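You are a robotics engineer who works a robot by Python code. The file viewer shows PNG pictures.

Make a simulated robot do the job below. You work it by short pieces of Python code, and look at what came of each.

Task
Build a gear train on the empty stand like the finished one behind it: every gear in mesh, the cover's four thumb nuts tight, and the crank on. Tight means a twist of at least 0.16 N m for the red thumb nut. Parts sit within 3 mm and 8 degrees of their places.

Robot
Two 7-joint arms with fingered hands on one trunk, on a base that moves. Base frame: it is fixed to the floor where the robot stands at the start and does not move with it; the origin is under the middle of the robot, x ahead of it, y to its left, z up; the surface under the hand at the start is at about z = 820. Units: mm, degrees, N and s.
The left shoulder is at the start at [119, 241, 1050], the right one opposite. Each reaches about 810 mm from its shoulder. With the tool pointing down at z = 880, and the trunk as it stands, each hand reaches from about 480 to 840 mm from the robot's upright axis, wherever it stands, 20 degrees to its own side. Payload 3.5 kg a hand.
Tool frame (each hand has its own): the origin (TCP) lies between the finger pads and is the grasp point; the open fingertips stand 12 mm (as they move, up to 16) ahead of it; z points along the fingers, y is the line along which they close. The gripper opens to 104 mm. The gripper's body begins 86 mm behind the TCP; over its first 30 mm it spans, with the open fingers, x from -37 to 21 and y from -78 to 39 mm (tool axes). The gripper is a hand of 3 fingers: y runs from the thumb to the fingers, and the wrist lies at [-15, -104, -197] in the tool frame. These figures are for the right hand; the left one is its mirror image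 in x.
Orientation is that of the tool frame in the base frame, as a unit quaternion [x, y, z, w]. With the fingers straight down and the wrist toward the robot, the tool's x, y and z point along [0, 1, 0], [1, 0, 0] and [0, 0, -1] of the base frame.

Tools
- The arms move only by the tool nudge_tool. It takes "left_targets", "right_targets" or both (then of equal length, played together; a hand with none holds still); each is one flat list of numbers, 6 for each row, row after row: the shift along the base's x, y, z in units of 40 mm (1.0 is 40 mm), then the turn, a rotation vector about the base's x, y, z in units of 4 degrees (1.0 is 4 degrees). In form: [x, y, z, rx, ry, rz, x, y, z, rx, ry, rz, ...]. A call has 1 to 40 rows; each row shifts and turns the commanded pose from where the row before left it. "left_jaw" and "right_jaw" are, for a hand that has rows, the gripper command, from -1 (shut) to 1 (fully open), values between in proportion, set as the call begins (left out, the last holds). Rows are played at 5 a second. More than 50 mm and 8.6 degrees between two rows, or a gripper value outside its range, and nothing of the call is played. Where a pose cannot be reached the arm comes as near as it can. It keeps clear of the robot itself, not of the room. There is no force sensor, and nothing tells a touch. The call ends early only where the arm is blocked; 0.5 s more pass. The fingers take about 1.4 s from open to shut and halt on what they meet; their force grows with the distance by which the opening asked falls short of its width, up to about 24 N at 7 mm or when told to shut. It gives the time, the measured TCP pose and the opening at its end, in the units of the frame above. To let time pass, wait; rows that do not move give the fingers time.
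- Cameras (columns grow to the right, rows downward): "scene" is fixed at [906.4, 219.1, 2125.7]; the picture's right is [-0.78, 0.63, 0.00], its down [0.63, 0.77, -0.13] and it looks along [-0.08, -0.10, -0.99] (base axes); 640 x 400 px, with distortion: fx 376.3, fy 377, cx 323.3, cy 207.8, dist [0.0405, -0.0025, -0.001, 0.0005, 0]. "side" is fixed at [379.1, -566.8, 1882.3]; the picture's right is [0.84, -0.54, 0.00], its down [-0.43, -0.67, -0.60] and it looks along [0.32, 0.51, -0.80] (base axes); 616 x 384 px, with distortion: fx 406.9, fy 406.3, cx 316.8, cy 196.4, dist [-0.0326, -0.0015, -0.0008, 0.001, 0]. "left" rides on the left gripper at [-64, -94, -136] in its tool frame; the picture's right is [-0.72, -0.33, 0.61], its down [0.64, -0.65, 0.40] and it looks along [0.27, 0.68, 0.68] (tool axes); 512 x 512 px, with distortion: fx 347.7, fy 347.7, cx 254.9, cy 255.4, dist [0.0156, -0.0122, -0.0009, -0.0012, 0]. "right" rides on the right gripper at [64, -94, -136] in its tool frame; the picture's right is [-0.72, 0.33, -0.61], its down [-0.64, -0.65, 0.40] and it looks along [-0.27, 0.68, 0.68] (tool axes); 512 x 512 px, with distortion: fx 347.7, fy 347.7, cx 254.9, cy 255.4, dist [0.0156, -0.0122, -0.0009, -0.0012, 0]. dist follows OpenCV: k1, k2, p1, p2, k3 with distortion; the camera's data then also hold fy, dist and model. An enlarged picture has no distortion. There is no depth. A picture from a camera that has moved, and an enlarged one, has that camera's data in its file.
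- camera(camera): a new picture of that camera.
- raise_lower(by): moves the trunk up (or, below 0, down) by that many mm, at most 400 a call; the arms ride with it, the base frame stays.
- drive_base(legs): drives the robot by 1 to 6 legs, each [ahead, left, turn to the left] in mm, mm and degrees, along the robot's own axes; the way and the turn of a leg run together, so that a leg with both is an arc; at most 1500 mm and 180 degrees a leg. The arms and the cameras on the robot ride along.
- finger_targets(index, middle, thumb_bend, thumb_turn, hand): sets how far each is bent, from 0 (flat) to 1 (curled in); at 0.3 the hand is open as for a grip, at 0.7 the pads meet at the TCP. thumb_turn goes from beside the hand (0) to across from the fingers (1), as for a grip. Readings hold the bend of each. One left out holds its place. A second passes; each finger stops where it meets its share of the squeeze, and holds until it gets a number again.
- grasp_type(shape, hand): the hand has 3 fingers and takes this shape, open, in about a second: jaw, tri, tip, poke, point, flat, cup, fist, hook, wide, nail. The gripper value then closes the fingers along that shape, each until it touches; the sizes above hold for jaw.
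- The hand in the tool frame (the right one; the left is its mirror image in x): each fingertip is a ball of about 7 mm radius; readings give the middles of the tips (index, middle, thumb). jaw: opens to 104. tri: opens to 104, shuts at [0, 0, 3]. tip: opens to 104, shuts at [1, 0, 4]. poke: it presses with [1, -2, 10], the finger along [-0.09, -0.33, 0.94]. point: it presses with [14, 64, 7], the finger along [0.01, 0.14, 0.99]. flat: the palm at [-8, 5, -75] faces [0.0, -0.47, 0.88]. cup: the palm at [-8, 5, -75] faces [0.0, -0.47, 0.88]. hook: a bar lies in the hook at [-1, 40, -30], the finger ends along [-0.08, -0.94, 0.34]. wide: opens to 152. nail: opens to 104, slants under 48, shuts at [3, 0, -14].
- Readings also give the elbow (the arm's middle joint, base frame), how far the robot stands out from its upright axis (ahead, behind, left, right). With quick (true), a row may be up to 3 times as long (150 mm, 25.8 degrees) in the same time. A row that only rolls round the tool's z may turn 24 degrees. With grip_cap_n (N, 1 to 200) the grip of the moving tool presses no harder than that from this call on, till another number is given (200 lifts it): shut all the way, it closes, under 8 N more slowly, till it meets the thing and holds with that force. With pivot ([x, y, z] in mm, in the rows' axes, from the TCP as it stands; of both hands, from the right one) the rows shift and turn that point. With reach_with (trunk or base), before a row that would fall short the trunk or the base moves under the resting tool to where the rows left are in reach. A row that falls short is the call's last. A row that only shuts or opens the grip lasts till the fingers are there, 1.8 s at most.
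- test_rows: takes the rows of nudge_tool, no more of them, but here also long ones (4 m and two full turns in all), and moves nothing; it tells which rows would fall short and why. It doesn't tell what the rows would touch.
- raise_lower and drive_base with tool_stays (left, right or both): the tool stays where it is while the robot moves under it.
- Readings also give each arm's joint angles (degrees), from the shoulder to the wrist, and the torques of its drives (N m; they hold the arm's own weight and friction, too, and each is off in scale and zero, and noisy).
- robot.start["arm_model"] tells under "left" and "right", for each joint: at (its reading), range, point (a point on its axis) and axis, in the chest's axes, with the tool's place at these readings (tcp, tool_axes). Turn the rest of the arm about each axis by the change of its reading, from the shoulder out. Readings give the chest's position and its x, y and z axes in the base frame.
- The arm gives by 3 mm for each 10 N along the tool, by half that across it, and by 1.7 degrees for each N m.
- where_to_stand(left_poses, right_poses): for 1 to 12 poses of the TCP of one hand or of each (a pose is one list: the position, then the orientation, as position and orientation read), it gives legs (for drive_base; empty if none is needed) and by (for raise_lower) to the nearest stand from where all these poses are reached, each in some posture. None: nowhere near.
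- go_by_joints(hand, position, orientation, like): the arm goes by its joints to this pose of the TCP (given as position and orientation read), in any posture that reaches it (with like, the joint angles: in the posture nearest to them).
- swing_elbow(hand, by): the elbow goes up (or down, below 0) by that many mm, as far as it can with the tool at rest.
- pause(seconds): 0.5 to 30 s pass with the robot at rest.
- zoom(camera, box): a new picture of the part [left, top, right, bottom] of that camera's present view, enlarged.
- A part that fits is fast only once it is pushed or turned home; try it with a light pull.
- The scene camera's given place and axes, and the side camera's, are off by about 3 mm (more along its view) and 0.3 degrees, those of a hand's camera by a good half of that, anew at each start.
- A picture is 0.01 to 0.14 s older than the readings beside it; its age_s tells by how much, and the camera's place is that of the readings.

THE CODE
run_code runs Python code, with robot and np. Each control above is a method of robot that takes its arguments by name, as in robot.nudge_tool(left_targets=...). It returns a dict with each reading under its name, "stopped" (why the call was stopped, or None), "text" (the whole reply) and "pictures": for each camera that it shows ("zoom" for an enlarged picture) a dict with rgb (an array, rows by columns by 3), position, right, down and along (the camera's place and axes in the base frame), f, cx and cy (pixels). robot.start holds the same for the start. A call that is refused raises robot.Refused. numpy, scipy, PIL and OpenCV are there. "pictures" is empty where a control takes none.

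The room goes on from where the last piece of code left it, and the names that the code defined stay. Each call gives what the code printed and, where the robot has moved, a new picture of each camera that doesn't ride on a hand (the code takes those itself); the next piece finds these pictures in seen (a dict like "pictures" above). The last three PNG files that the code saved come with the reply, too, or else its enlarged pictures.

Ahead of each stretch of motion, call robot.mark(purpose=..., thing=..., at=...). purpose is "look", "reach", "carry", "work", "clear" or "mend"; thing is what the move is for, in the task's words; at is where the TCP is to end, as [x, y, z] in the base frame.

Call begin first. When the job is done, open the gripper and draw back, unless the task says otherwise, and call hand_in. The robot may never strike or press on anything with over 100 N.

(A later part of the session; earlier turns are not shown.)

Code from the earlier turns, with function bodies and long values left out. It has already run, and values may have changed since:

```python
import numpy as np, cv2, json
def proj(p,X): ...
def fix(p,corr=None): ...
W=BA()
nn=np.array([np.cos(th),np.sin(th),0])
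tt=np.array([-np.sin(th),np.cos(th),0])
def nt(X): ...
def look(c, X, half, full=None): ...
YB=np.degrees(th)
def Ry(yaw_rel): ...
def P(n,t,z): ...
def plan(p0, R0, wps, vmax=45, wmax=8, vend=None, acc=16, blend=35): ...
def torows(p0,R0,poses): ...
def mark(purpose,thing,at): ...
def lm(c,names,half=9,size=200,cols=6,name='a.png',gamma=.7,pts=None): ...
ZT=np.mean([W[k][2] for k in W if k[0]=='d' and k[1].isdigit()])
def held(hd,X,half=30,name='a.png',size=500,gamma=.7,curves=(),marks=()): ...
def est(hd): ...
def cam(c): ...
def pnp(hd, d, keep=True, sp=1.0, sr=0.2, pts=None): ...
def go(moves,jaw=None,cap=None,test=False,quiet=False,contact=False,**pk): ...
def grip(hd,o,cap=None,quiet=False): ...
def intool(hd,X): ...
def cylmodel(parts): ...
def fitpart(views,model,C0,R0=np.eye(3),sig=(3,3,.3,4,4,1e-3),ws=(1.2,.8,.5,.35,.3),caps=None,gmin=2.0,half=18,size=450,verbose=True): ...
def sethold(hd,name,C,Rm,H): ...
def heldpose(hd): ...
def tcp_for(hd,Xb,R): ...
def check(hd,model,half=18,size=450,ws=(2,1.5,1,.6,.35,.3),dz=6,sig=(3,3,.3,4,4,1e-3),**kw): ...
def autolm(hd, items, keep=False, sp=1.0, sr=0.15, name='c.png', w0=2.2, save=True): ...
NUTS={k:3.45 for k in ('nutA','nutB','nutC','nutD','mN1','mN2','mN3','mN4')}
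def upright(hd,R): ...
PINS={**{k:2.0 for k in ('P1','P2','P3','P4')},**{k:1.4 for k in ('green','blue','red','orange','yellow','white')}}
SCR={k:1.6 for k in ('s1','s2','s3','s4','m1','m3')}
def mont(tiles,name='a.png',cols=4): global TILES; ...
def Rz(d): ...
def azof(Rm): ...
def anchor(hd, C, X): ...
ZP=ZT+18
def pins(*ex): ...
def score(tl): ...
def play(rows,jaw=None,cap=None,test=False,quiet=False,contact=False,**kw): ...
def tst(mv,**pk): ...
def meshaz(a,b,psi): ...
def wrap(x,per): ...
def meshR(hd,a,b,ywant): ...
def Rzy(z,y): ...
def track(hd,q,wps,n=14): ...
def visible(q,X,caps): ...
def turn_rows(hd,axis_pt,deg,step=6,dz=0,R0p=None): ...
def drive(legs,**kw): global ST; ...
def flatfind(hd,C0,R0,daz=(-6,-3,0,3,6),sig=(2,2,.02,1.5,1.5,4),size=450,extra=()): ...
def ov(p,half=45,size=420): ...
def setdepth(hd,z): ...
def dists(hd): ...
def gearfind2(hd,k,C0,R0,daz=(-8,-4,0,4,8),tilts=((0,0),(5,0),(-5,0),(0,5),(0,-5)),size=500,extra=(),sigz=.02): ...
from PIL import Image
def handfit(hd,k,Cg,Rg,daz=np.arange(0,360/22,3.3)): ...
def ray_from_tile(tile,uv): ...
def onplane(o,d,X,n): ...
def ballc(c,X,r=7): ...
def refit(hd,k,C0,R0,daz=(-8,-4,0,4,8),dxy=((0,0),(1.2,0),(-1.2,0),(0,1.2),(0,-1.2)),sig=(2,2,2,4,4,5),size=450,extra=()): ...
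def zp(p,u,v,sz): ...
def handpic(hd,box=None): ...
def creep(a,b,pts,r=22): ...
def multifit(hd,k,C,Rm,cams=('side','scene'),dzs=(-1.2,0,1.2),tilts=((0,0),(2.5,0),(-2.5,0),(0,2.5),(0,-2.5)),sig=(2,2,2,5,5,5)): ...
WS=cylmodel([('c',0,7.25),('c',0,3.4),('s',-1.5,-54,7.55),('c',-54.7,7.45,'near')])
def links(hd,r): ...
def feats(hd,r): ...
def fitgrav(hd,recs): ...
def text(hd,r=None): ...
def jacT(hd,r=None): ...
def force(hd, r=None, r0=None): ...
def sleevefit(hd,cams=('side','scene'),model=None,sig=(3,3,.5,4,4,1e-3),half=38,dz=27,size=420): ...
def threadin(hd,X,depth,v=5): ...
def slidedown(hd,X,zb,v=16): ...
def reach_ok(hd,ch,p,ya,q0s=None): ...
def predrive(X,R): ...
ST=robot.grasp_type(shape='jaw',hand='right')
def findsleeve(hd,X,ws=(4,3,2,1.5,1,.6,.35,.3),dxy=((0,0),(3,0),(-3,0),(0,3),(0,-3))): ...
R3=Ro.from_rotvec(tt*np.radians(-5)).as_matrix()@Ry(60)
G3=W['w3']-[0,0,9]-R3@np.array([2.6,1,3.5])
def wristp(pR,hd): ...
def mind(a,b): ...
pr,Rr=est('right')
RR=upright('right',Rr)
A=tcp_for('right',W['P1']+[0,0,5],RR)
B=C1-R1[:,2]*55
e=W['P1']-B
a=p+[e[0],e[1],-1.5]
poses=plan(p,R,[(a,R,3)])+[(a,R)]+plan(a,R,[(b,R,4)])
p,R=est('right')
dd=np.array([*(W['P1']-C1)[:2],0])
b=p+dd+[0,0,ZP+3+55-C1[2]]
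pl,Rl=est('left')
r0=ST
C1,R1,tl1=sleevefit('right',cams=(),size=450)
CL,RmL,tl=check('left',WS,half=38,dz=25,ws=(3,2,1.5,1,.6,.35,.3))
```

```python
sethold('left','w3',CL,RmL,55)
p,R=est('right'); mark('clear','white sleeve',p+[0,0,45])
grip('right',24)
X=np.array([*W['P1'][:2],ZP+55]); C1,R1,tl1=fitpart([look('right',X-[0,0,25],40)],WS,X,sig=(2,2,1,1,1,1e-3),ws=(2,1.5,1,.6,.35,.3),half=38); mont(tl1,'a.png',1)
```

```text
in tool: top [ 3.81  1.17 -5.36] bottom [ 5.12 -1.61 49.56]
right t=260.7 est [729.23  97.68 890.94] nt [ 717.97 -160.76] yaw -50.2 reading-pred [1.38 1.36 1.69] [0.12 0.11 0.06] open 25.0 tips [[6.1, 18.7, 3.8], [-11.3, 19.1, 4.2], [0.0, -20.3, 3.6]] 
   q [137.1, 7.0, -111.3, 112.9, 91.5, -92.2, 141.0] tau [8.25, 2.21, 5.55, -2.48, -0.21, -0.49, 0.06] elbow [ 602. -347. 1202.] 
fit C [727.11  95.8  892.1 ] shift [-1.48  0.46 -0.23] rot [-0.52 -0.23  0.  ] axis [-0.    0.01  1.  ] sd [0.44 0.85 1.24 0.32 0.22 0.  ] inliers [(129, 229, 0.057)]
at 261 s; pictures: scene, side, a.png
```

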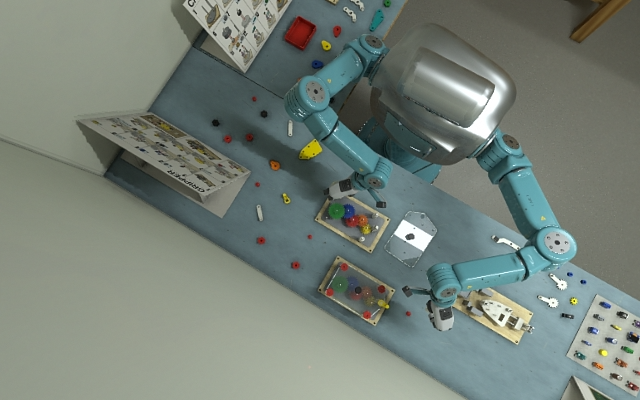

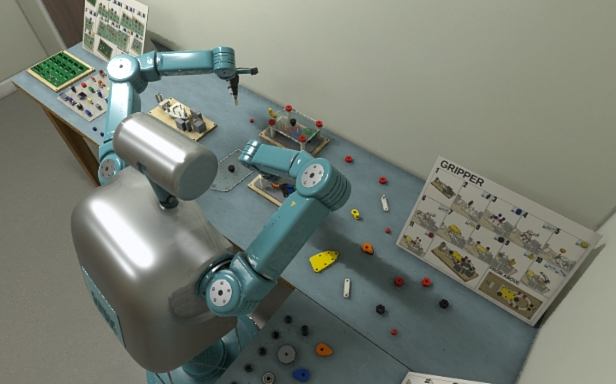

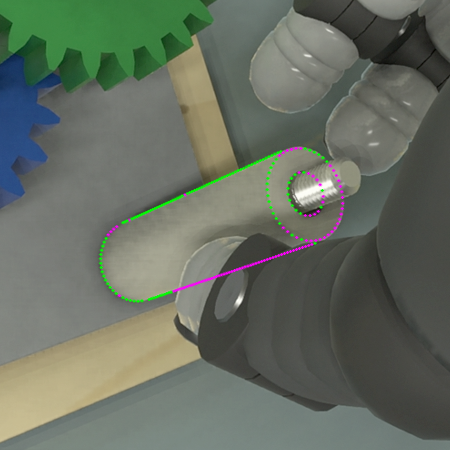

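```python
p,R=est('right'); pl,Rl=est('left')
print({k:(nt(W[k])) for k in ('nutA','nutB','nutC','nutD','mN1','mN2','mN3','mN4')})
RL=upright('left',Ry(45)); A=tcp_for('left',W['P2']+[0,0,7],RL)
HN=np.array([*W['nutC'][:2],ZT+50]); RN=Ry(0)
mv={'right':[(p+[0,0,20],R,14),(p+[0,0,50],R,30),(P(705,-330,940),Ry(-30),45),(HN+[0,0,25],RN,40),(HN,RN,16)],
    'left':[(pl-tt*25-nn*10,Rl,4),(P(835,20,978),RL,30),(A+[0,0,10]+tt*25,RL,30),(A,RL,10)]}
print(tst(mv,blend=18))
rows={hd:plan(*est(hd),w,blend=18) for hd,w in mv.items()}
for i in range(0,max(len(v) for v in rows.values()),2):
    a=rows['right'][min(i,len(rows['right'])-1)]; b=rows['left'][min(i,len(rows['left'])-1)]; print(i,nt(a[0]).round(),nt(b[0]).round(),round(mind(a,b)))
```

```text
{'nutA': array([ 995.05, -171.97,  832.55]), 'nutB': array([ 984.18, -317.24,  832.47]), 'nutC': array([ 696.49, -545.98,  832.54]), 'nutD': array([ 740.8 , -608.38,  832.51]), 'mN1': array([916.5 , -32.94, 910.59]), 'mN2': array([1008.64,  -32.92,  910.31]), 'mN3': array([916.62, 102.99, 910.82]), 'mN4': array([1008.48,  102.96,  910.82])}
ok
0 [ 718. -161.  899.] [898. 247. 975.] 217
2 [ 718. -164.  935.] [895. 240. 975.] 198
4 [ 712. -242.  940.] [893. 232. 975.] 268
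6 [ 705. -330.  939.] [890. 225. 975.] 356
8 [ 702. -407.  924.] [881. 192. 975.] 413
10 [ 699. -484.  907.] [866. 135. 976.] 448
12 [ 697. -543.  892.] [850.  78. 977.] 459
14 [ 696. -546.  869.] [836.  21. 978.] 408
16 [ 696. -546.  869.] [826. -37. 975.] 354
18 [ 696. -546.  869.] [818. -95. 972.] 301
20 [ 696. -546.  869.] [ 811. -142.  968.] 261
22 [ 696. -546.  869.] [ 811. -160.  962.] 245
at 261 s; pictures: scene, side
```

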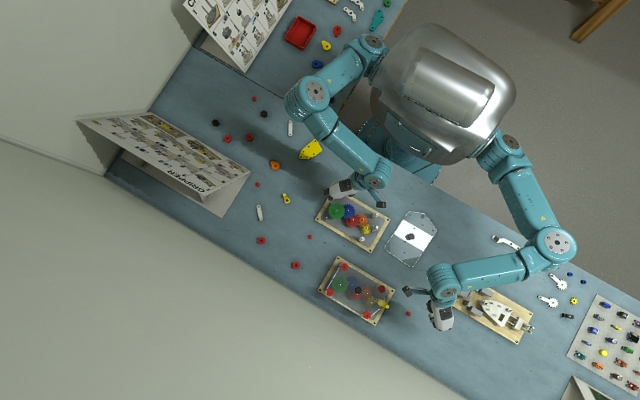

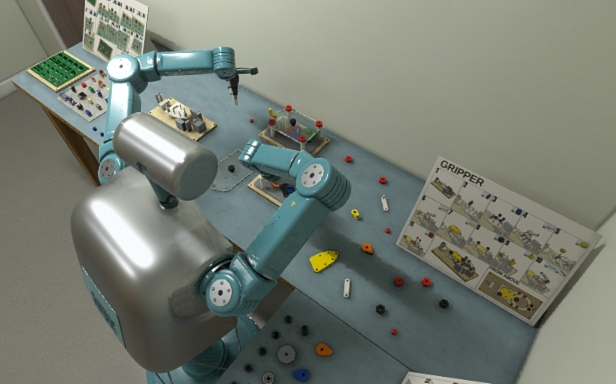

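```python
mark('carry','white sleeve',A)
go(mv,jaw={'right':40},blend=18)
pl=cam('left'); q=fix(pl); im=cv2.resize(pl['rgb'],(800,800),interpolation=cv2.INTER_CUBIC)
for k in list(PINS)+list(SCR)+list(NUTS):
    if (W[k]-q['position'])@q['along']>20:
        u,v=(proj(q,W[k])[0]+.5)*800/512
        if 0<u<800 and 0<v<800: cv2.circle(im,(int(u),int(v)),2,(255,0,255),-1); cv2.putText(im,k,(int(u)+5,int(v)-5),0,.5,(255,0,255),1)
Image.fromarray(im).save('b.png')
d=autolm('left',{**pins('P2','s3','s4','P3','P4'),'nutA':3.45,'nutB':3.45,'mN1':3.45,'mN2':3.45},sr=.1)
C1,R1,tl1=sleevefit('left',cams=('side','scene')); print(W['P2']); mont(tl1,'a.png',3)
```

```text
right t=265.9 est [ 842.66 -271.42  869.59] nt [ 696.63 -546.31] yaw -0.0 reading-pred [ 0.68 -0.23  2.37] [ 0.29  0.22 -0.05] open 40.1 tips [[6.0, 27.6, 3.5], [-10.6, 27.1, 3.3], [0.6, -27.6, 3.3]] 
   q [141.3, 93.3, -120.0, 114.5, 81.1, -59.7, 16.0] tau [4.11, -9.63, 7.36, 0.37, 0.0, 0.85, 0.07] elbow [ 317. -597. 1043.] 
left t=265.9 est [817.8  124.42 959.81] nt [ 810.31 -166.33] yaw 44.9 reading-pred [-0.53  0.7   2.03] [ 0.25 -0.4  -0.32] open 7.7 tips [[-6.1, 8.7, 4.0], [11.0, 9.6, 4.2], [0.4, -14.3, 3.4]] 
   q [128.6, -13.5, -99.0, 65.7, 82.7, -110.3, 124.7] tau [11.5, 2.12, 3.53, -1.81, -0.93, -0.24, -0.01] elbow [ 663.   42. 1156.] 
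pnp left shift [ 0.31 -0.35 -0.4   0.18 -0.02 -0.17] sd [0.18 0.16 0.3  0.07 0.07 0.04] res mm 0.27 -> p [818.1  124.07 959.41] yaw 44.73 tilt 3.52
fit C [814.16 126.36 963.15] shift [-0.2   1.46 -1.48] rot [-0.33 -0.18 -0.  ] axis [-0.06 -0.04  1.  ] sd [0.09 0.17 0.21 0.28 0.14 0.  ] inliers [(101, 229, 0.089), (61, 229, 0.056), (10, 229, 0.119)]
one view: top [ 3.62 -0.53 -5.36] bottom [817.36 127.64 909.79] | all: top [ 4.45  0.62 -3.83] bottom [817.34 128.78 908.3 ]
[814.93 127.07 902.68]
at 266 s; pictures: scene, side, b.png, c.png, a.png
```

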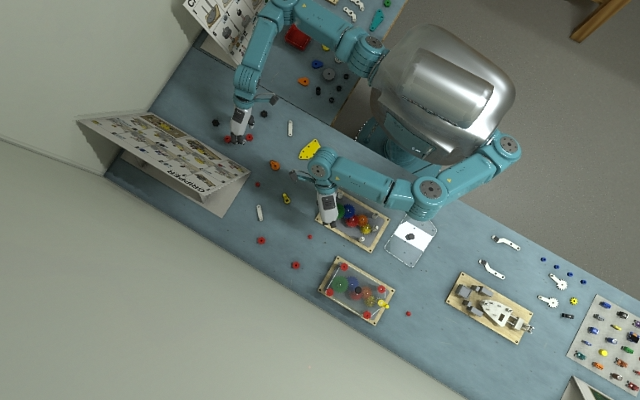

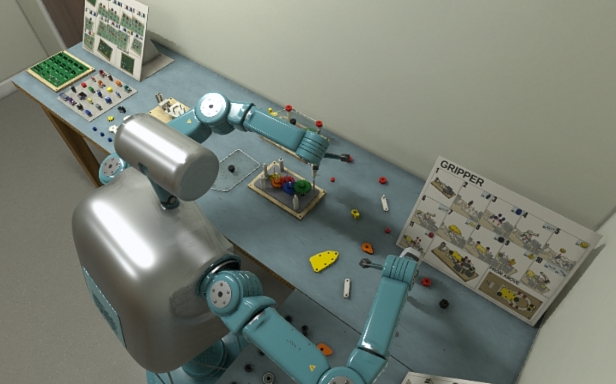

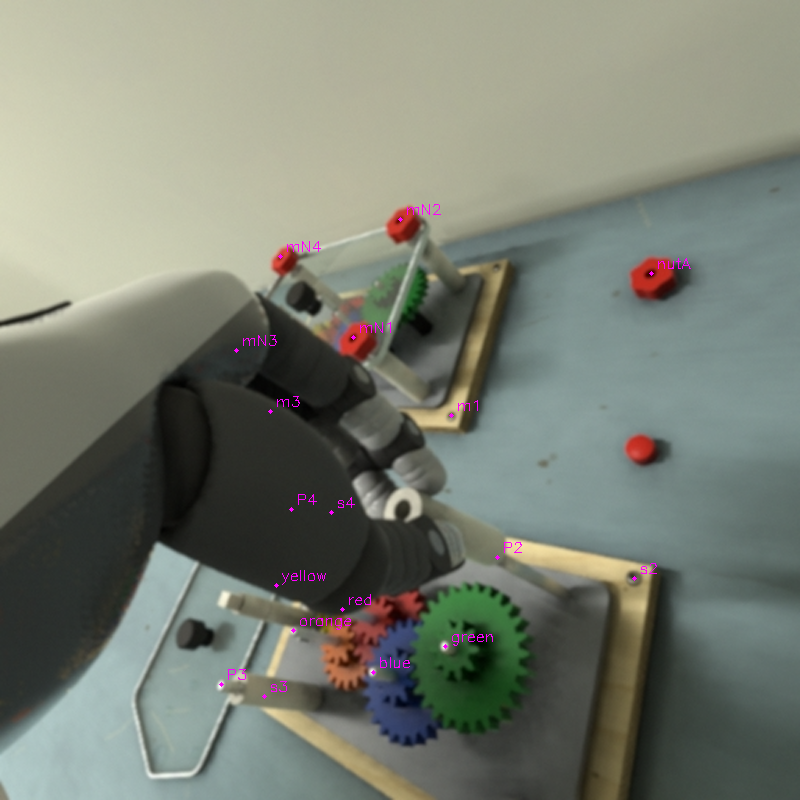

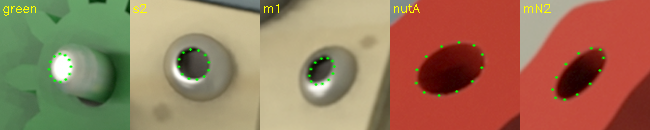

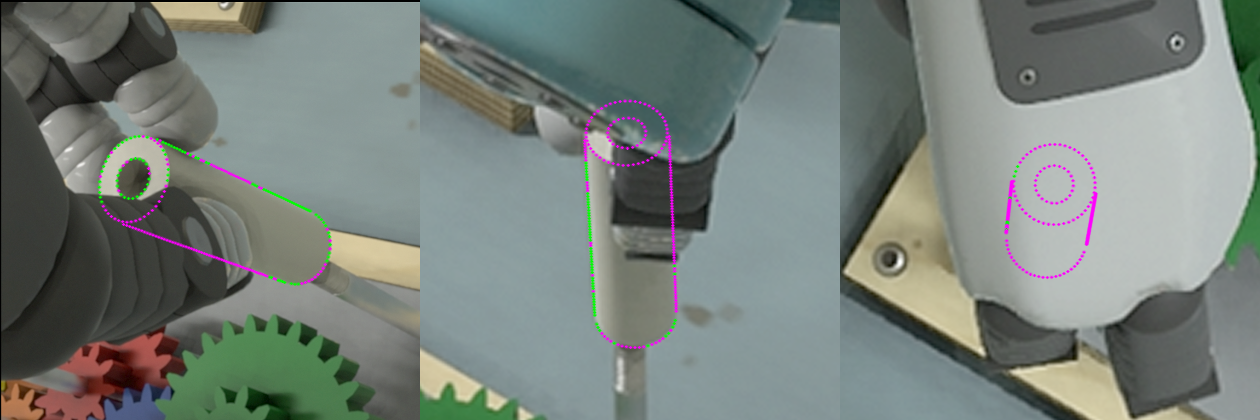

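```python
sethold('left','w3',C1,R1,55); setdepth('left',-4.9)
pl,Rl=est('left'); RL=upright('left',Rl); A=tcp_for('left',W['P2']+[0,0,5.5],RL)
go({'left':[(A,RL,5)]})
LM2={'green':1.4,'s2':1.6,'m1':1.6,'nutA':3.45,'mN2':3.45,'mN4':3.45,'blue':1.4}
d=autolm('left',LM2,sr=.1)
C1,R1,tl1=sleevefit('left',cams=('side',)); print(W['P2'])
ts=[held('right',W['nutC']-[0,0,5],22,size=420),held('side',W['nutD']-[0,0,5],22,size=420),held('scene',W['nutB']-[0,0,5],22,size=420),held('left',W['nutA']-[0,0,5],22,size=420)]
mont(tl1+ts,'a.png',3)
```

```text
in tool: top [ 4.45  0.62 -3.83] bottom [ 3.94  1.05 51.17]
left t=267.5 est [818.44 125.53 958.21] nt [ 811.3  -165.51] yaw 44.7 reading-pred [ 0.04  0.96 -0.25] [0.14 0.16 0.36] open 7.7 tips [[-6.1, 8.7, 4.0], [11.0, 9.6, 4.2], [0.4, -14.3, 3.4]] 
   q [127.5, -13.2, -97.9, 62.4, 84.2, -110.4, 121.4] tau [12.73, 2.32, 3.85, -1.14, -0.74, -0.47, 0.07] elbow [ 665.   43. 1151.] 
pnp left shift [-0.13  0.24  0.34 -0.01  0.05  0.19] sd [0.2  0.16 0.36 0.06 0.08 0.04] res mm 1.2 -> p [818.31 125.76 958.54] yaw 44.91 tilt 0.77
fit C [814.94 126.61 964.23] shift [ 0.12 -0.6   0.71] rot [-0.28  0.06  0.  ] axis [0.01 0.   1.  ] sd [0.08 0.2  0.23 0.33 0.13 0.  ] inliers [(95, 229, 0.06), (65, 229, 0.061)]
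one view: top [ 3.83 -0.19 -4.94] bottom [814.6  127.35 908.52] | all: top [ 3.47 -0.7  -5.64] bottom [814.67 126.48 909.23]
[814.93 127.07 902.68]
at 268 s; pictures: scene, side, c.png, a.png
```

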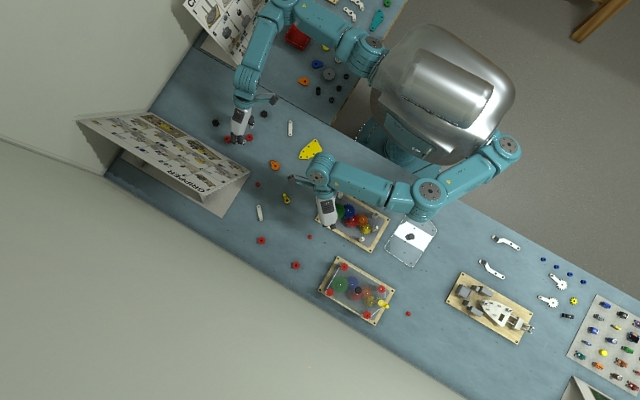

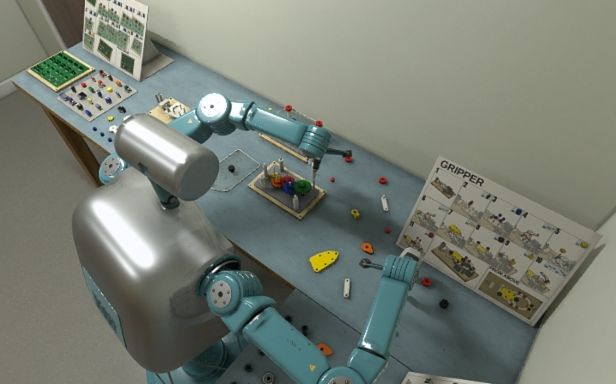

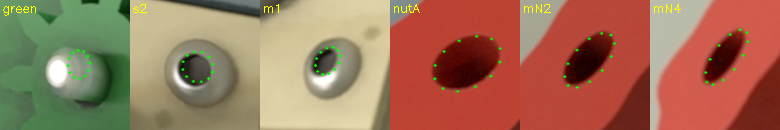

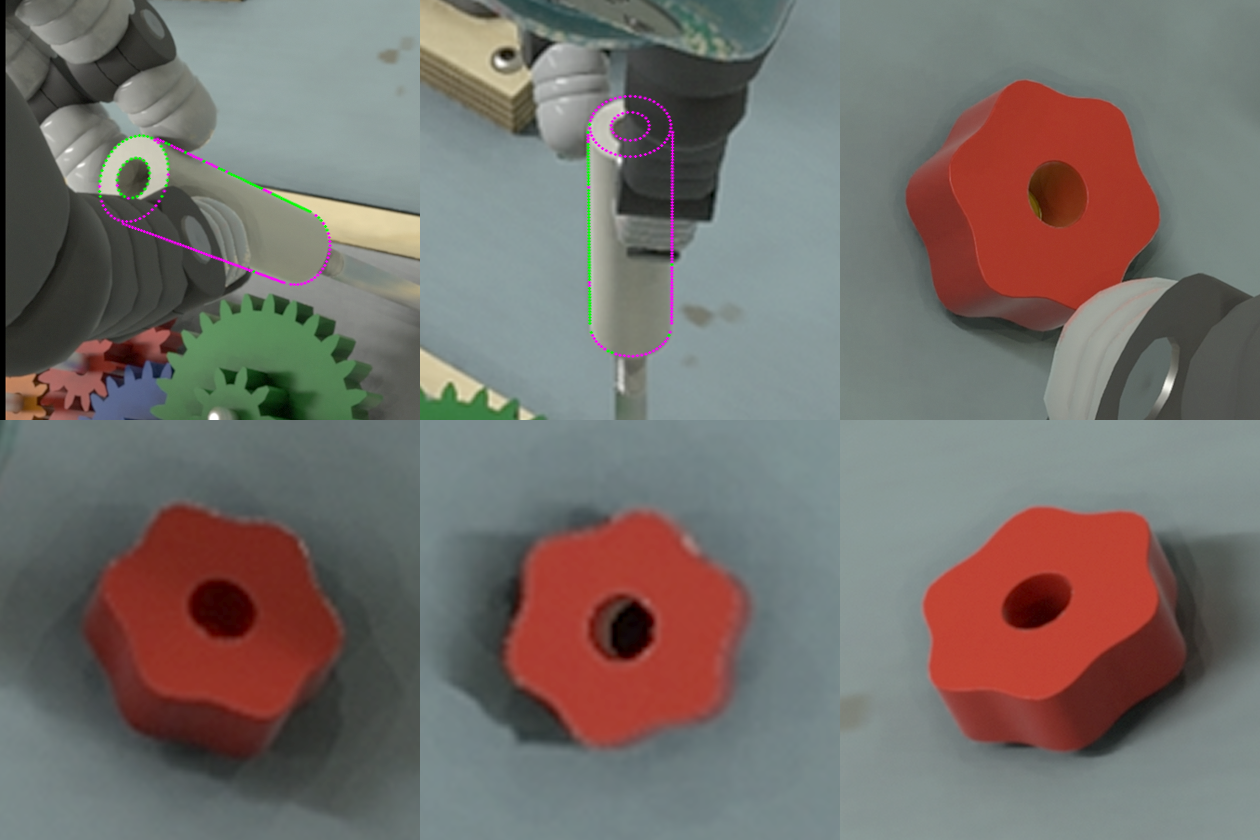

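```python
tl=lm('left',['green','blue','s2','m1','nutA','mN1','mN2','mN4'],half=6,size=300,cols=4)
```

```text
at 268 s; pictures: a.png
```

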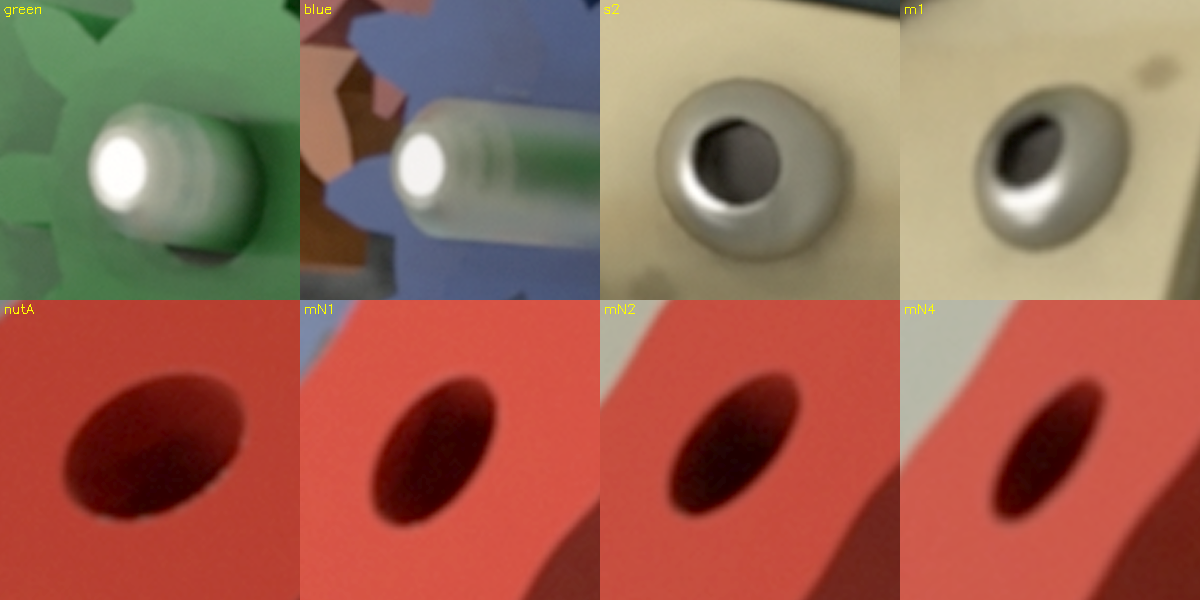

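```python
pnp('left',{'green':(122,169),'blue':(421,167),'s2':(736,161),'m1':(1028,150),'nutA':(154,447),'mN1':(434,451),'mN2':(735,444),'mN4':(1048,449)},keep=False,sr=.15)
C1,R1,tl1=sleevefit('left',cams=('side',)); print(W['P2'])
def nutmodel(r0=11.85,a=.85,b=0.0,z=0):
    th=np.linspace(0,2*np.pi,96,endpoint=False); f=lambda t:np.stack([(r0+a*np.cos(6*t)+b*np.cos(12*t))*np.cos(t),(r0+a*np.cos(6*t)+b*np.cos(12*t))*np.sin(t),0*t+z],1)
    T=f(th+.005)-f(th-.005); return cylmodel([('p',f(th),T/np.linalg.norm(T,axis=1)[:,None]),('c',0,3.45)])
pn=look('right',W['nutC']-[0,0,5],22); best=[]
for az in range(0,60,10):
    C,Rm,tl=fitpart([pn],nutmodel(),W['nutC'],Rz(az),sig=(3,3,.02,.3,.3,10),ws=(2,1.5,1,.6,.35,.3),half=18,size=420,verbose=False); best.append((score(tl),C,Rm,tl))
s,Cn,Rn,tl=max(best,key=lambda a:a[0]); print(s,Cn-W['nutC'],azof(Rn))
for r0 in (11.7,11.85,12.0,12.15):
  for a in (.7,.85,1.0):
    for b in (0,.1):
      C,Rm,t_=fitpart([pn],nutmodel(r0,a,b),Cn,Rn,sig=(3,3,.02,.3,.3,10),ws=(.6,.35,.3),half=18,size=420,verbose=False); print((r0,a,b,score(t_)),end=' ')
mont(tl1+tl,'a.png',3)
```

```text
pnp left shift [ 0.92 -0.07 -1.37  0.2   0.07  0.14] sd [0.17 0.11 0.19 0.03 0.06 0.03] res mm 0.43 -> p [819.23 125.69 957.18] yaw 45.05 tilt 0.81
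fit C [815.62 127.61 961.63] shift [-0.12  0.51 -0.53] rot [-0.16 -0.07  0.  ] axis [ 0. -0.  1.] sd [0.08 0.16 0.18 0.2  0.14 0.  ] inliers [(114, 229, 0.074), (76, 229, 0.067)]
one view: top [ 3.83 -0.21 -4.93] bottom [815.46 127.45 907.16] | all: top [ 4.14  0.21 -4.4 ] bottom [815.42 127.8  906.63]
[814.93 127.07 902.68]
269 [-1.26  1.54 -0.  ] 12.076057831590811
(11.7, 0.7, 0, 279) (11.7, 0.7, 0.1, 279) (11.7, 0.85, 0, 328) (11.7, 0.85, 0.1, 320) (11.7, 1.0, 0, 346) (11.7, 1.0, 0.1, 323) (11.85, 0.7, 0, 262) (11.85, 0.7, 0.1, 202) (11.85, 0.85, 0, 274) (11.85, 0.85, 0.1, 265) (11.85, 1.0, 0, 323) (11.85, 1.0, 0.1, 269) (12.0, 0.7, 0, 229) (12.0, 0.7, 0.1, 215) (12.0, 0.85, 0, 251) (12.0, 0.85, 0.1, 205) (12.0, 1.0, 0, 240) (12.0, 1.0, 0.1, 238) (12.15, 0.7, 0, 232) (12.15, 0.7, 0.1, 209) (12.15, 0.85, 0, 238) (12.15, 0.85, 0.1, 240) (12.15, 1.0, 0, 251) (12.15, 1.0, 0.1, 214)
at 268 s; pictures: a.png
```

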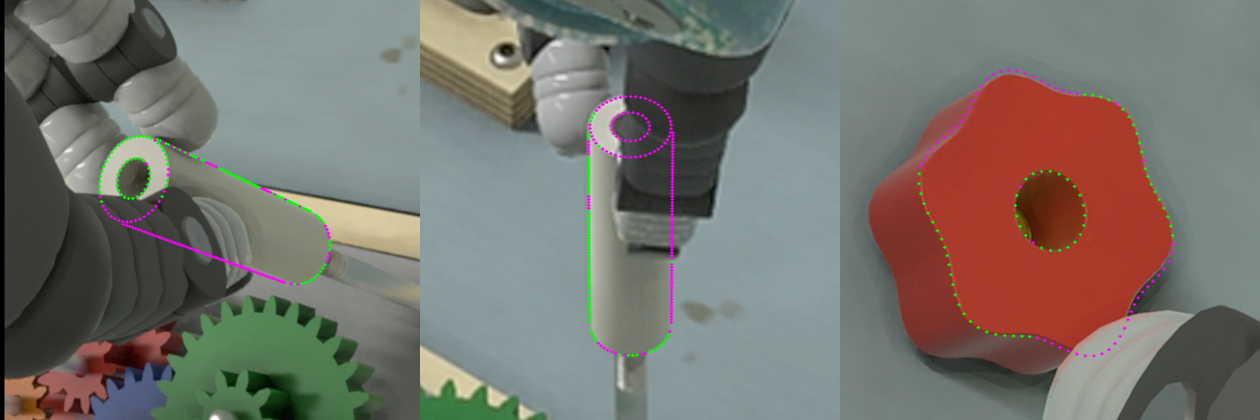

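```python
sethold('left','w3',C1,R1,55); setdepth('left',-4.65)
NM=nutmodel(11.55,1.0)
Cn,Rn,tl=fitpart([pn],NM,Cn,Rn,sig=(3,3,.02,.3,.3,10),ws=(.6,.35,.3),half=18,size=420); anchor('right',Cn,W['nutC']); NAZ={'nutC':azof(Rn)}
RN=Ry(NAZ['nutC']-YB); GN=W['nutC']-RN@np.array([-2.3,1.5,0]); GN[2]=ZT+9+3.3
p,R=est('left'); C,Rm=heldpose('left'); e=W['P2']-(C-Rm[:,2]*55); print(e); a=p+[e[0],e[1],-1.5]; b=a-[0,0,11]
poses=plan(p,R,[(a,R,3)])+[(a,R)]+plan(a,R,[(b,R,4)]); r0=ST
pr,Rr=est('right')
mark('carry','white sleeve',[*W['P2'][:2],ZP+57])
play({'left':torows(p,R,poses),'right':torows(pr,Rr,plan(pr,Rr,[(GN+[0,0,16],RN,12),(GN,RN,7)],blend=5))}); print('force',force('left',ST,r0))
C1,R1,tl1=sleevefit('left',cams=('side',))
def nutfit(hd,C0,R0,sig=(3,3,.02,.5,.5,10),ws=(2,1.5,1,.6,.35,.3),daz=(0,),extra=(),size=420):
    pn=look(hd,C0-[0,0,4],20); res=[]
    for a in daz:
        C,Rm,tl=fitpart([pn]+list(extra),NM,C0,R0@Rz(a),sig=sig,ws=ws,half=18,size=size,verbose=False); res.append((score(tl),C,Rm,tl))
    s,C,Rm,tl=max(res,key=lambda a:a[0]); print('nut score',s,'C',C,'in tool',intool(hd,C),'axis in tool',(est(hd)[1].T@Rm[:,2]).round(3),'az %.1f'%azof(Rm)); return C,Rm,tl
Cn,Rn,tl=nutfit('right',W['nutC'],Rn)
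mont(tl1+tl,'a.png',3)
```

```text
in tool: top [ 4.14  0.21 -4.4 ] bottom [ 3.69  0.61 50.6 ]
fit C [ 841.14 -269.68  832.54] shift [-0.02 -0.05 -0.  ] rot [ 0.01 -1.94  0.97] axis [0.03 0.01 1.  ] sd [0.08 0.08 0.02 0.3  0.78 0.87] inliers [(88, 120, 0.07)]
anchor right [ 1.28 -1.49  0.  ]
[-0.54 -0.52 -4.19]
!! off [-0.8   2.12  3.82]
left t=269.3 est [817.55 126.06 947.56] nt [ 810.65 -164.71] yaw 45.0 reading-pred [-0.8   2.12  3.82] [-0.08 -0.09 -0.  ] open 7.7 tips [[-6.1, 8.7, 4.0], [11.0, 9.6, 4.2], [0.4, -14.3, 3.4]] 
   q [126.3, -12.9, -98.3, 63.7, 83.6, -109.8, 122.8] tau [11.93, 2.13, 3.84, -1.15, -0.8, -0.26, -0.03] elbow [ 666.   47. 1146.] 
right t=269.3 est [ 840.5  -268.98  831.69] nt [ 695.45 -543.27] yaw -7.1 reading-pred [-0.04  2.06  1.57] [0.21 0.27 0.3 ] open 40.1 tips [[6.0, 27.6, 3.5], [-10.6, 27.1, 3.3], [0.6, -27.6, 3.3]] 
   q [136.2, 93.1, -122.9, 118.1, 69.9, -55.1, 30.3] tau [4.07, -8.04, 7.44, 0.89, -0.06, 0.7, 0.07] elbow [ 315. -603. 1038.] 
force [ 0.55 -0.13 -1.61]
fit C [814.18 126.69 953.47] shift [ 0.21 -1.07  1.21] rot [-0.24  0.06  0.  ] axis [0. 0. 1.] sd [0.09 0.24 0.28 0.39 0.14 0.  ] inliers [(95, 229, 0.059), (62, 229, 0.07)]
one view: top [ 4.01  0.02 -4.66] bottom [813.8  127.86 897.26] | all: top [ 3.39 -0.88 -5.87] bottom [813.95 126.56 898.48]
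nut score 403 C [ 842.04 -272.4   832.54] in tool [-3.68  0.73 -0.86] axis in tool [ 0.    0.01 -1.  ] az 12.9
at 269 s; pictures: scene, side, a.png
```

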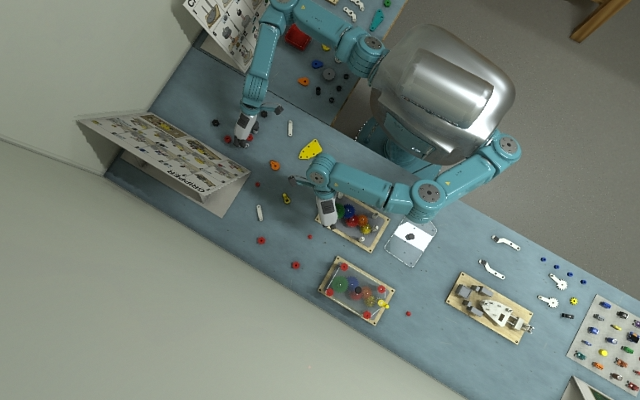

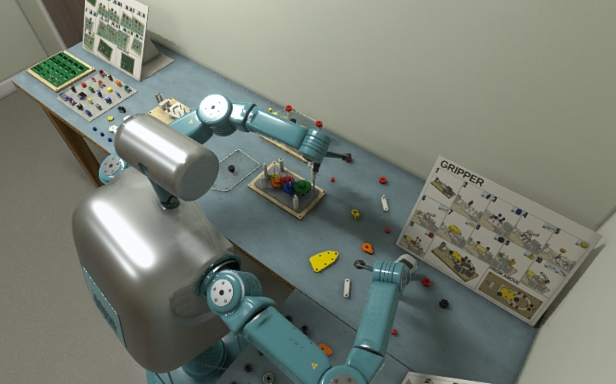

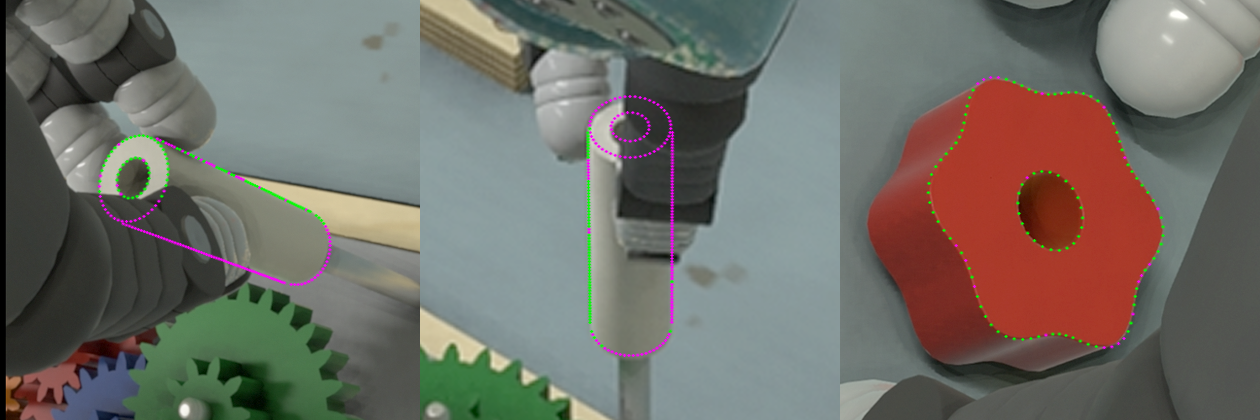

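```python
d=autolm('left',{'s2':1.6,'m1':1.6,'nutA':3.45,'mN2':3.45,'mN4':3.45},sr=.1)
C1,R1,tl1=sleevefit('left',cams=('side',)); sethold('left','w3',C1,R1,55)
p,R=est('left'); dd=np.array([*(W['P2']-C1)[:2],0]); b=p+dd+[0,0,ZP+7+55-C1[2]]; print(dd)
anchor('right',Cn,W['nutC']); pr,Rr=est('right'); GN=W['nutC']-Rr@np.array([-2.5,1.3,0]); GN[2]=pr[2]
r0=ST
go({'left':[(p+dd-[0,0,14],R,8),(b,R,10)],'right':[(GN,Rr,3)]},blend=6); print('force',force('left',ST,r0))
C1,R1,tl1=sleevefit('left',cams=('side',)); mont(tl1,'a.png',2)
```

```text
pnp left shift [ 0.6  -0.51 -1.65  0.16 -0.1  -0.03] sd [0.23 0.15 0.43 0.06 0.09 0.04] res mm 0.58 -> p [818.15 125.54 945.92] yaw 45.02 tilt 0.64
fit C [814.52 127.28 950.58] shift [-0.05  0.1  -0.06] rot [-0.11 -0.11 -0.  ] axis [-0. -0.  1.] sd [0.08 0.17 0.19 0.2  0.14 0.  ] inliers [(118, 229, 0.071), (67, 229, 0.067)]
one view: top [ 3.99 -0.02 -4.68] bottom [814.48 127.53 895.64] | all: top [ 4.07  0.05 -4.63] bottom [814.53 127.52 895.59]
in tool: top [ 4.07  0.05 -4.63] bottom [ 3.58  0.44 50.37]
[ 0.4  -0.22  0.  ]
anchor right [0.38 1.24 0.  ]
left t=271.1 est [818.52 125.29 894.64] nt [ 811.29 -165.76] yaw 45.0 reading-pred [-0.15  0.67  0.44] [-0.14  0.2   0.03] open 7.7 tips [[-6.1, 8.7, 4.0], [11.0, 9.6, 4.2], [0.4, -14.3, 3.4]] 
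   q [119.2, -12.4, -98.8, 66.4, 78.1, -108.4, 126.5] tau [12.27, 1.56, 4.1, -0.84, -0.95, -0.45, 0.07] elbow [ 679.   49. 1111.] 
right t=271.1 est [ 840.66 -269.3   831.67] nt [ 695.49 -543.63] yaw -7.1 reading-pred [ 0.12 -0.67  1.21] [0.16 0.2  0.22] open 40.1 tips [[6.0, 27.6, 3.5], [-10.6, 27.1, 3.3], [0.6, -27.6, 3.3]] 
   q [136.2, 93.5, -122.8, 118.0, 70.1, -55.1, 29.8] tau [3.88, -8.74, 7.34, 0.59, -0.06, 0.76, 0.09] elbow [ 317. -602. 1039.] 
force [0.54 0.39 0.4 ]
fit C [814.65 126.46 900.9 ] shift [-0.04  0.   -0.07] rot [-0.   -0.03 -0.  ] axis [ 0.   -0.01  1.  ] sd [0.11 0.23 0.24 0.23 0.17 0.  ] inliers [(101, 229, 0.079), (28, 229, 0.107)]
one view: top [ 4.02 -0.56 -6.28] bottom [814.47 127.02 845.97] | all: top [ 4.06 -0.58 -6.22] bottom [814.45 127.02 845.9 ]
at 271 s; pictures: scene, side, c.png, a.png
```

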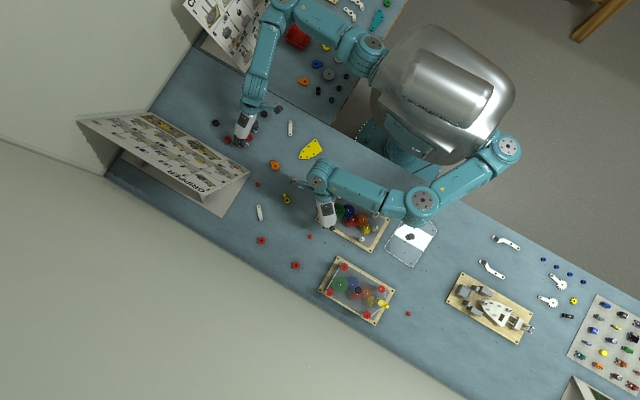

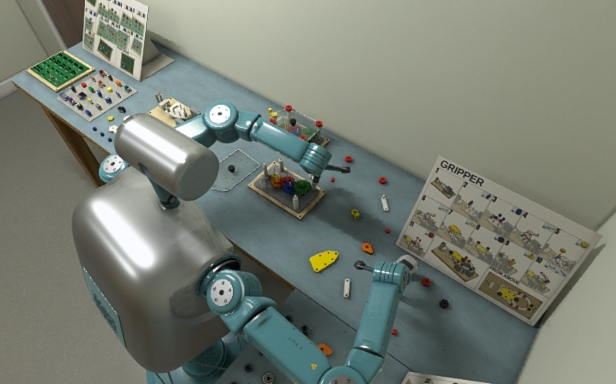

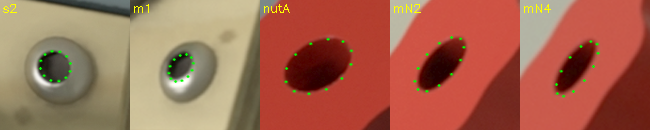

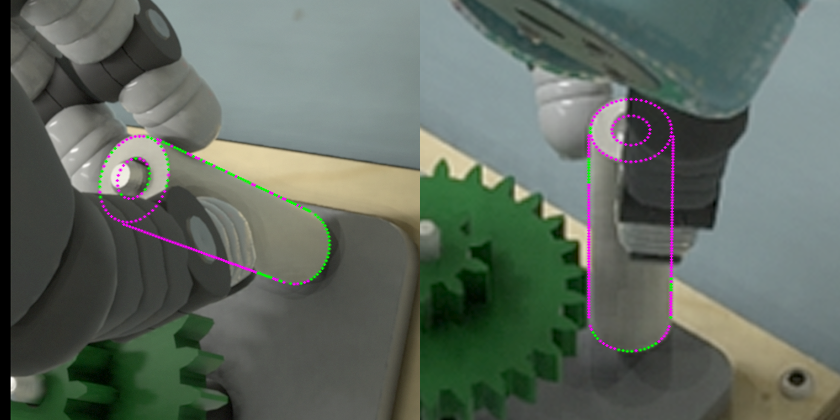

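```python
p,R=est('left'); mark('clear','white sleeve',p+[0,0,45])
play({'left':[np.zeros(6)],'right':[np.zeros(6)]},{'left':24,'right':10},12)
print([k for k in W if k.startswith('c') or 'nob' in k]); print(nt(W['cKnob']) if 'cKnob' in W else None)
Cn,Rn,tl=nutfit('right',W['nutC'],Rn,sig=(3,3,.02,3,3,15),daz=(-10,0,10)); mont(tl,'a.png',1)
pairs={'cW':'white','cP2':'P2','cP3':'P3','cP4':'P4','cG':'green','cB':'blue','cO':'orange','cY':'yellow'}
def rigid2(A,B):
    A=np.array(A)[:,:2];B=np.array(B)[:,:2]; a=A-A.mean(0); b=B-B.mean(0); th=np.arctan2((a[:,0]*b[:,1]-a[:,1]*b[:,0]).sum(),(a*b).sum()); Q=Rz(np.degrees(th))[:2,:2]; t=B.mean(0)-Q@A.mean(0); return np.degrees(th),t,(A@Q.T+t-B)
th,t2,r=rigid2([W[k] for k in pairs],[W[v] for v in pairs.values()]); print(th,r.round(2))
```

```text
left t=272.6 est [818.48 125.26 894.62] nt [ 811.24 -165.77] yaw 45.0 reading-pred [-0.22  0.71  0.56] [-0.13  0.18  0.02] open 21.4 tips [[-7.2, 18.7, 4.5], [11.2, 19.1, 4.4], [-0.2, -20.0, 2.8]] 
   q [119.2, -12.4, -98.9, 66.4, 78.1, -108.3, 126.5] tau [12.44, 1.08, 4.12, -0.9, -0.75, -0.39, -0.01] elbow [ 679.   49. 1111.] 
right t=272.6 est [ 840.68 -269.53  831.65] nt [ 695.43 -543.85] yaw -7.1 reading-pred [-0.16 -0.6   1.13] [0.12 0.15 0.17] open 17.3 tips [[7.2, 13.1, 3.7], [-10.5, 15.3, 4.3], [-0.3, -16.6, 3.1]] 
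   q [136.2, 93.5, -122.8, 118.0, 70.1, -55.1, 29.8] tau [4.14, -7.93, 7.6, 0.85, -0.04, 0.71, 0.06] elbow [ 317. -602. 1039.] 
['crankH', 'crankK', 'knob', 'cW', 'cP3', 'cP4', 'cP2', 'cG', 'cB', 'cO', 'cY', 'mKnob']
None
nut score 316 C [ 841.66 -272.36  832.54] in tool [-2.98  0.3  -0.91] axis in tool [-0.    0.02 -1.  ] az 15.9
-85.7703014898542 [[-0.34 -0.04]
 [ 0.   -0.1 ]
 [ 0.1  -0.06]
 [-0.27 -0.3 ]
 [-0.1   0.07]
 [ 0.07  0.01]
 [ 0.22  0.17]
 [ 0.32  0.25]]
at 273 s; pictures: scene, side, a.png
```

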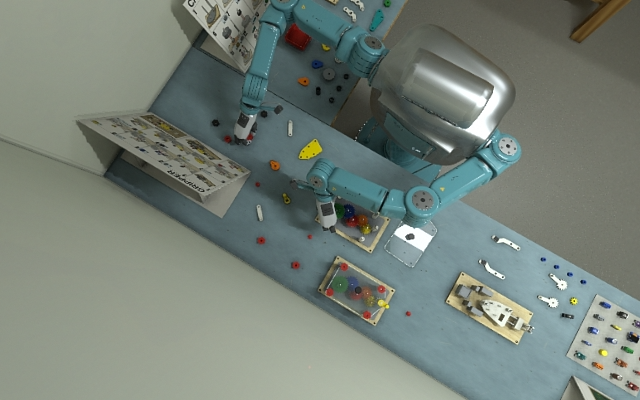

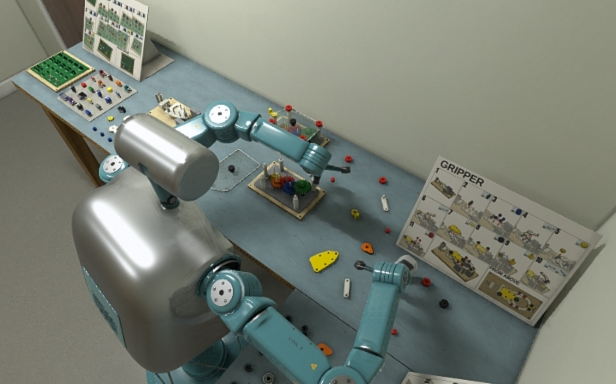

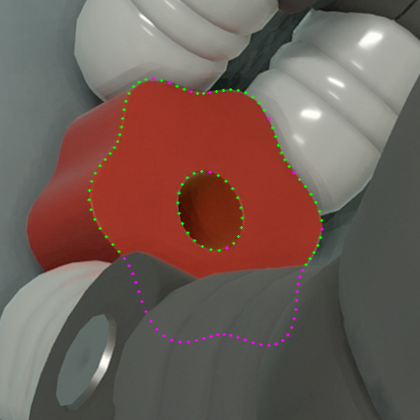

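```python
sethold('right','nutC',Cn,Rn,13.2)
print(nt(W['knob']))
p,R=est('left'); pr,Rr=est('right')
HK=W['knob']+[0,0,38]; RK=Ry(50); WR=P(770,-330,950); RW=Ry(100)
mv={'left':[(p+[0,0,20],R,14),(p+[0,0,55],R,30),(P(725,90,940),RK,45),(HK,RK,25)],
    'right':[(pr+[0,0,20],Rr,12),(pr+[0,0,70],Ry(0),25),(WR,RW,30)]}
print(tst(mv,blend=18))
mark('reach','cover',HK)
go(mv,jaw={'left':38},blend=18)
pl=cam('left'); Image.fromarray(pl['rgb']).resize((900,900)).save('a.png'); pr_=cam('right'); Image.fromarray(pr_['rgb']).resize((900,900)).save('b.png')
```

```text
in tool: top [-2.98  0.3  -0.91] bottom [-2.94  0.04 12.29]
[712.53 114.5  845.88]
ok
left t=277.9 est [628.26 354.32 883.3 ] nt [712.07 114.97] yaw 50.0 reading-pred [-2.06  2.36 -1.58] [-0.21  0.15  0.05] open 35.2 tips [[-5.9, 25.9, 4.1], [11.0, 25.9, 4.0], [0.9, -27.2, 2.9]] 
   q [140.4, 36.8, -118.9, 138.6, 86.5, -98.5, 152.4] tau [8.82, -0.78, 3.71, -1.01, -0.53, -0.6, -0.01] elbow [ 649.  306. 1186.] 
right t=277.9 est [836.33 -43.09 950.26] nt [ 769.72 -329.9 ] yaw 100.0 reading-pred [-1.33  0.79  2.2 ] [-0.08 -0.14  0.02] open 17.3 tips [[5.8, 13.4, 4.0], [-10.5, 15.3, 4.3], [-1.1, -16.8, 2.6]] 
   q [125.2, 44.4, -102.6, 78.4, 138.8, -84.1, -75.8] tau [9.82, -2.22, 6.86, -0.61, 0.43, 0.24, 0.1] elbow [ 537. -520. 1125.]
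at 278 s; pictures: scene, side, a.png, b.png
```

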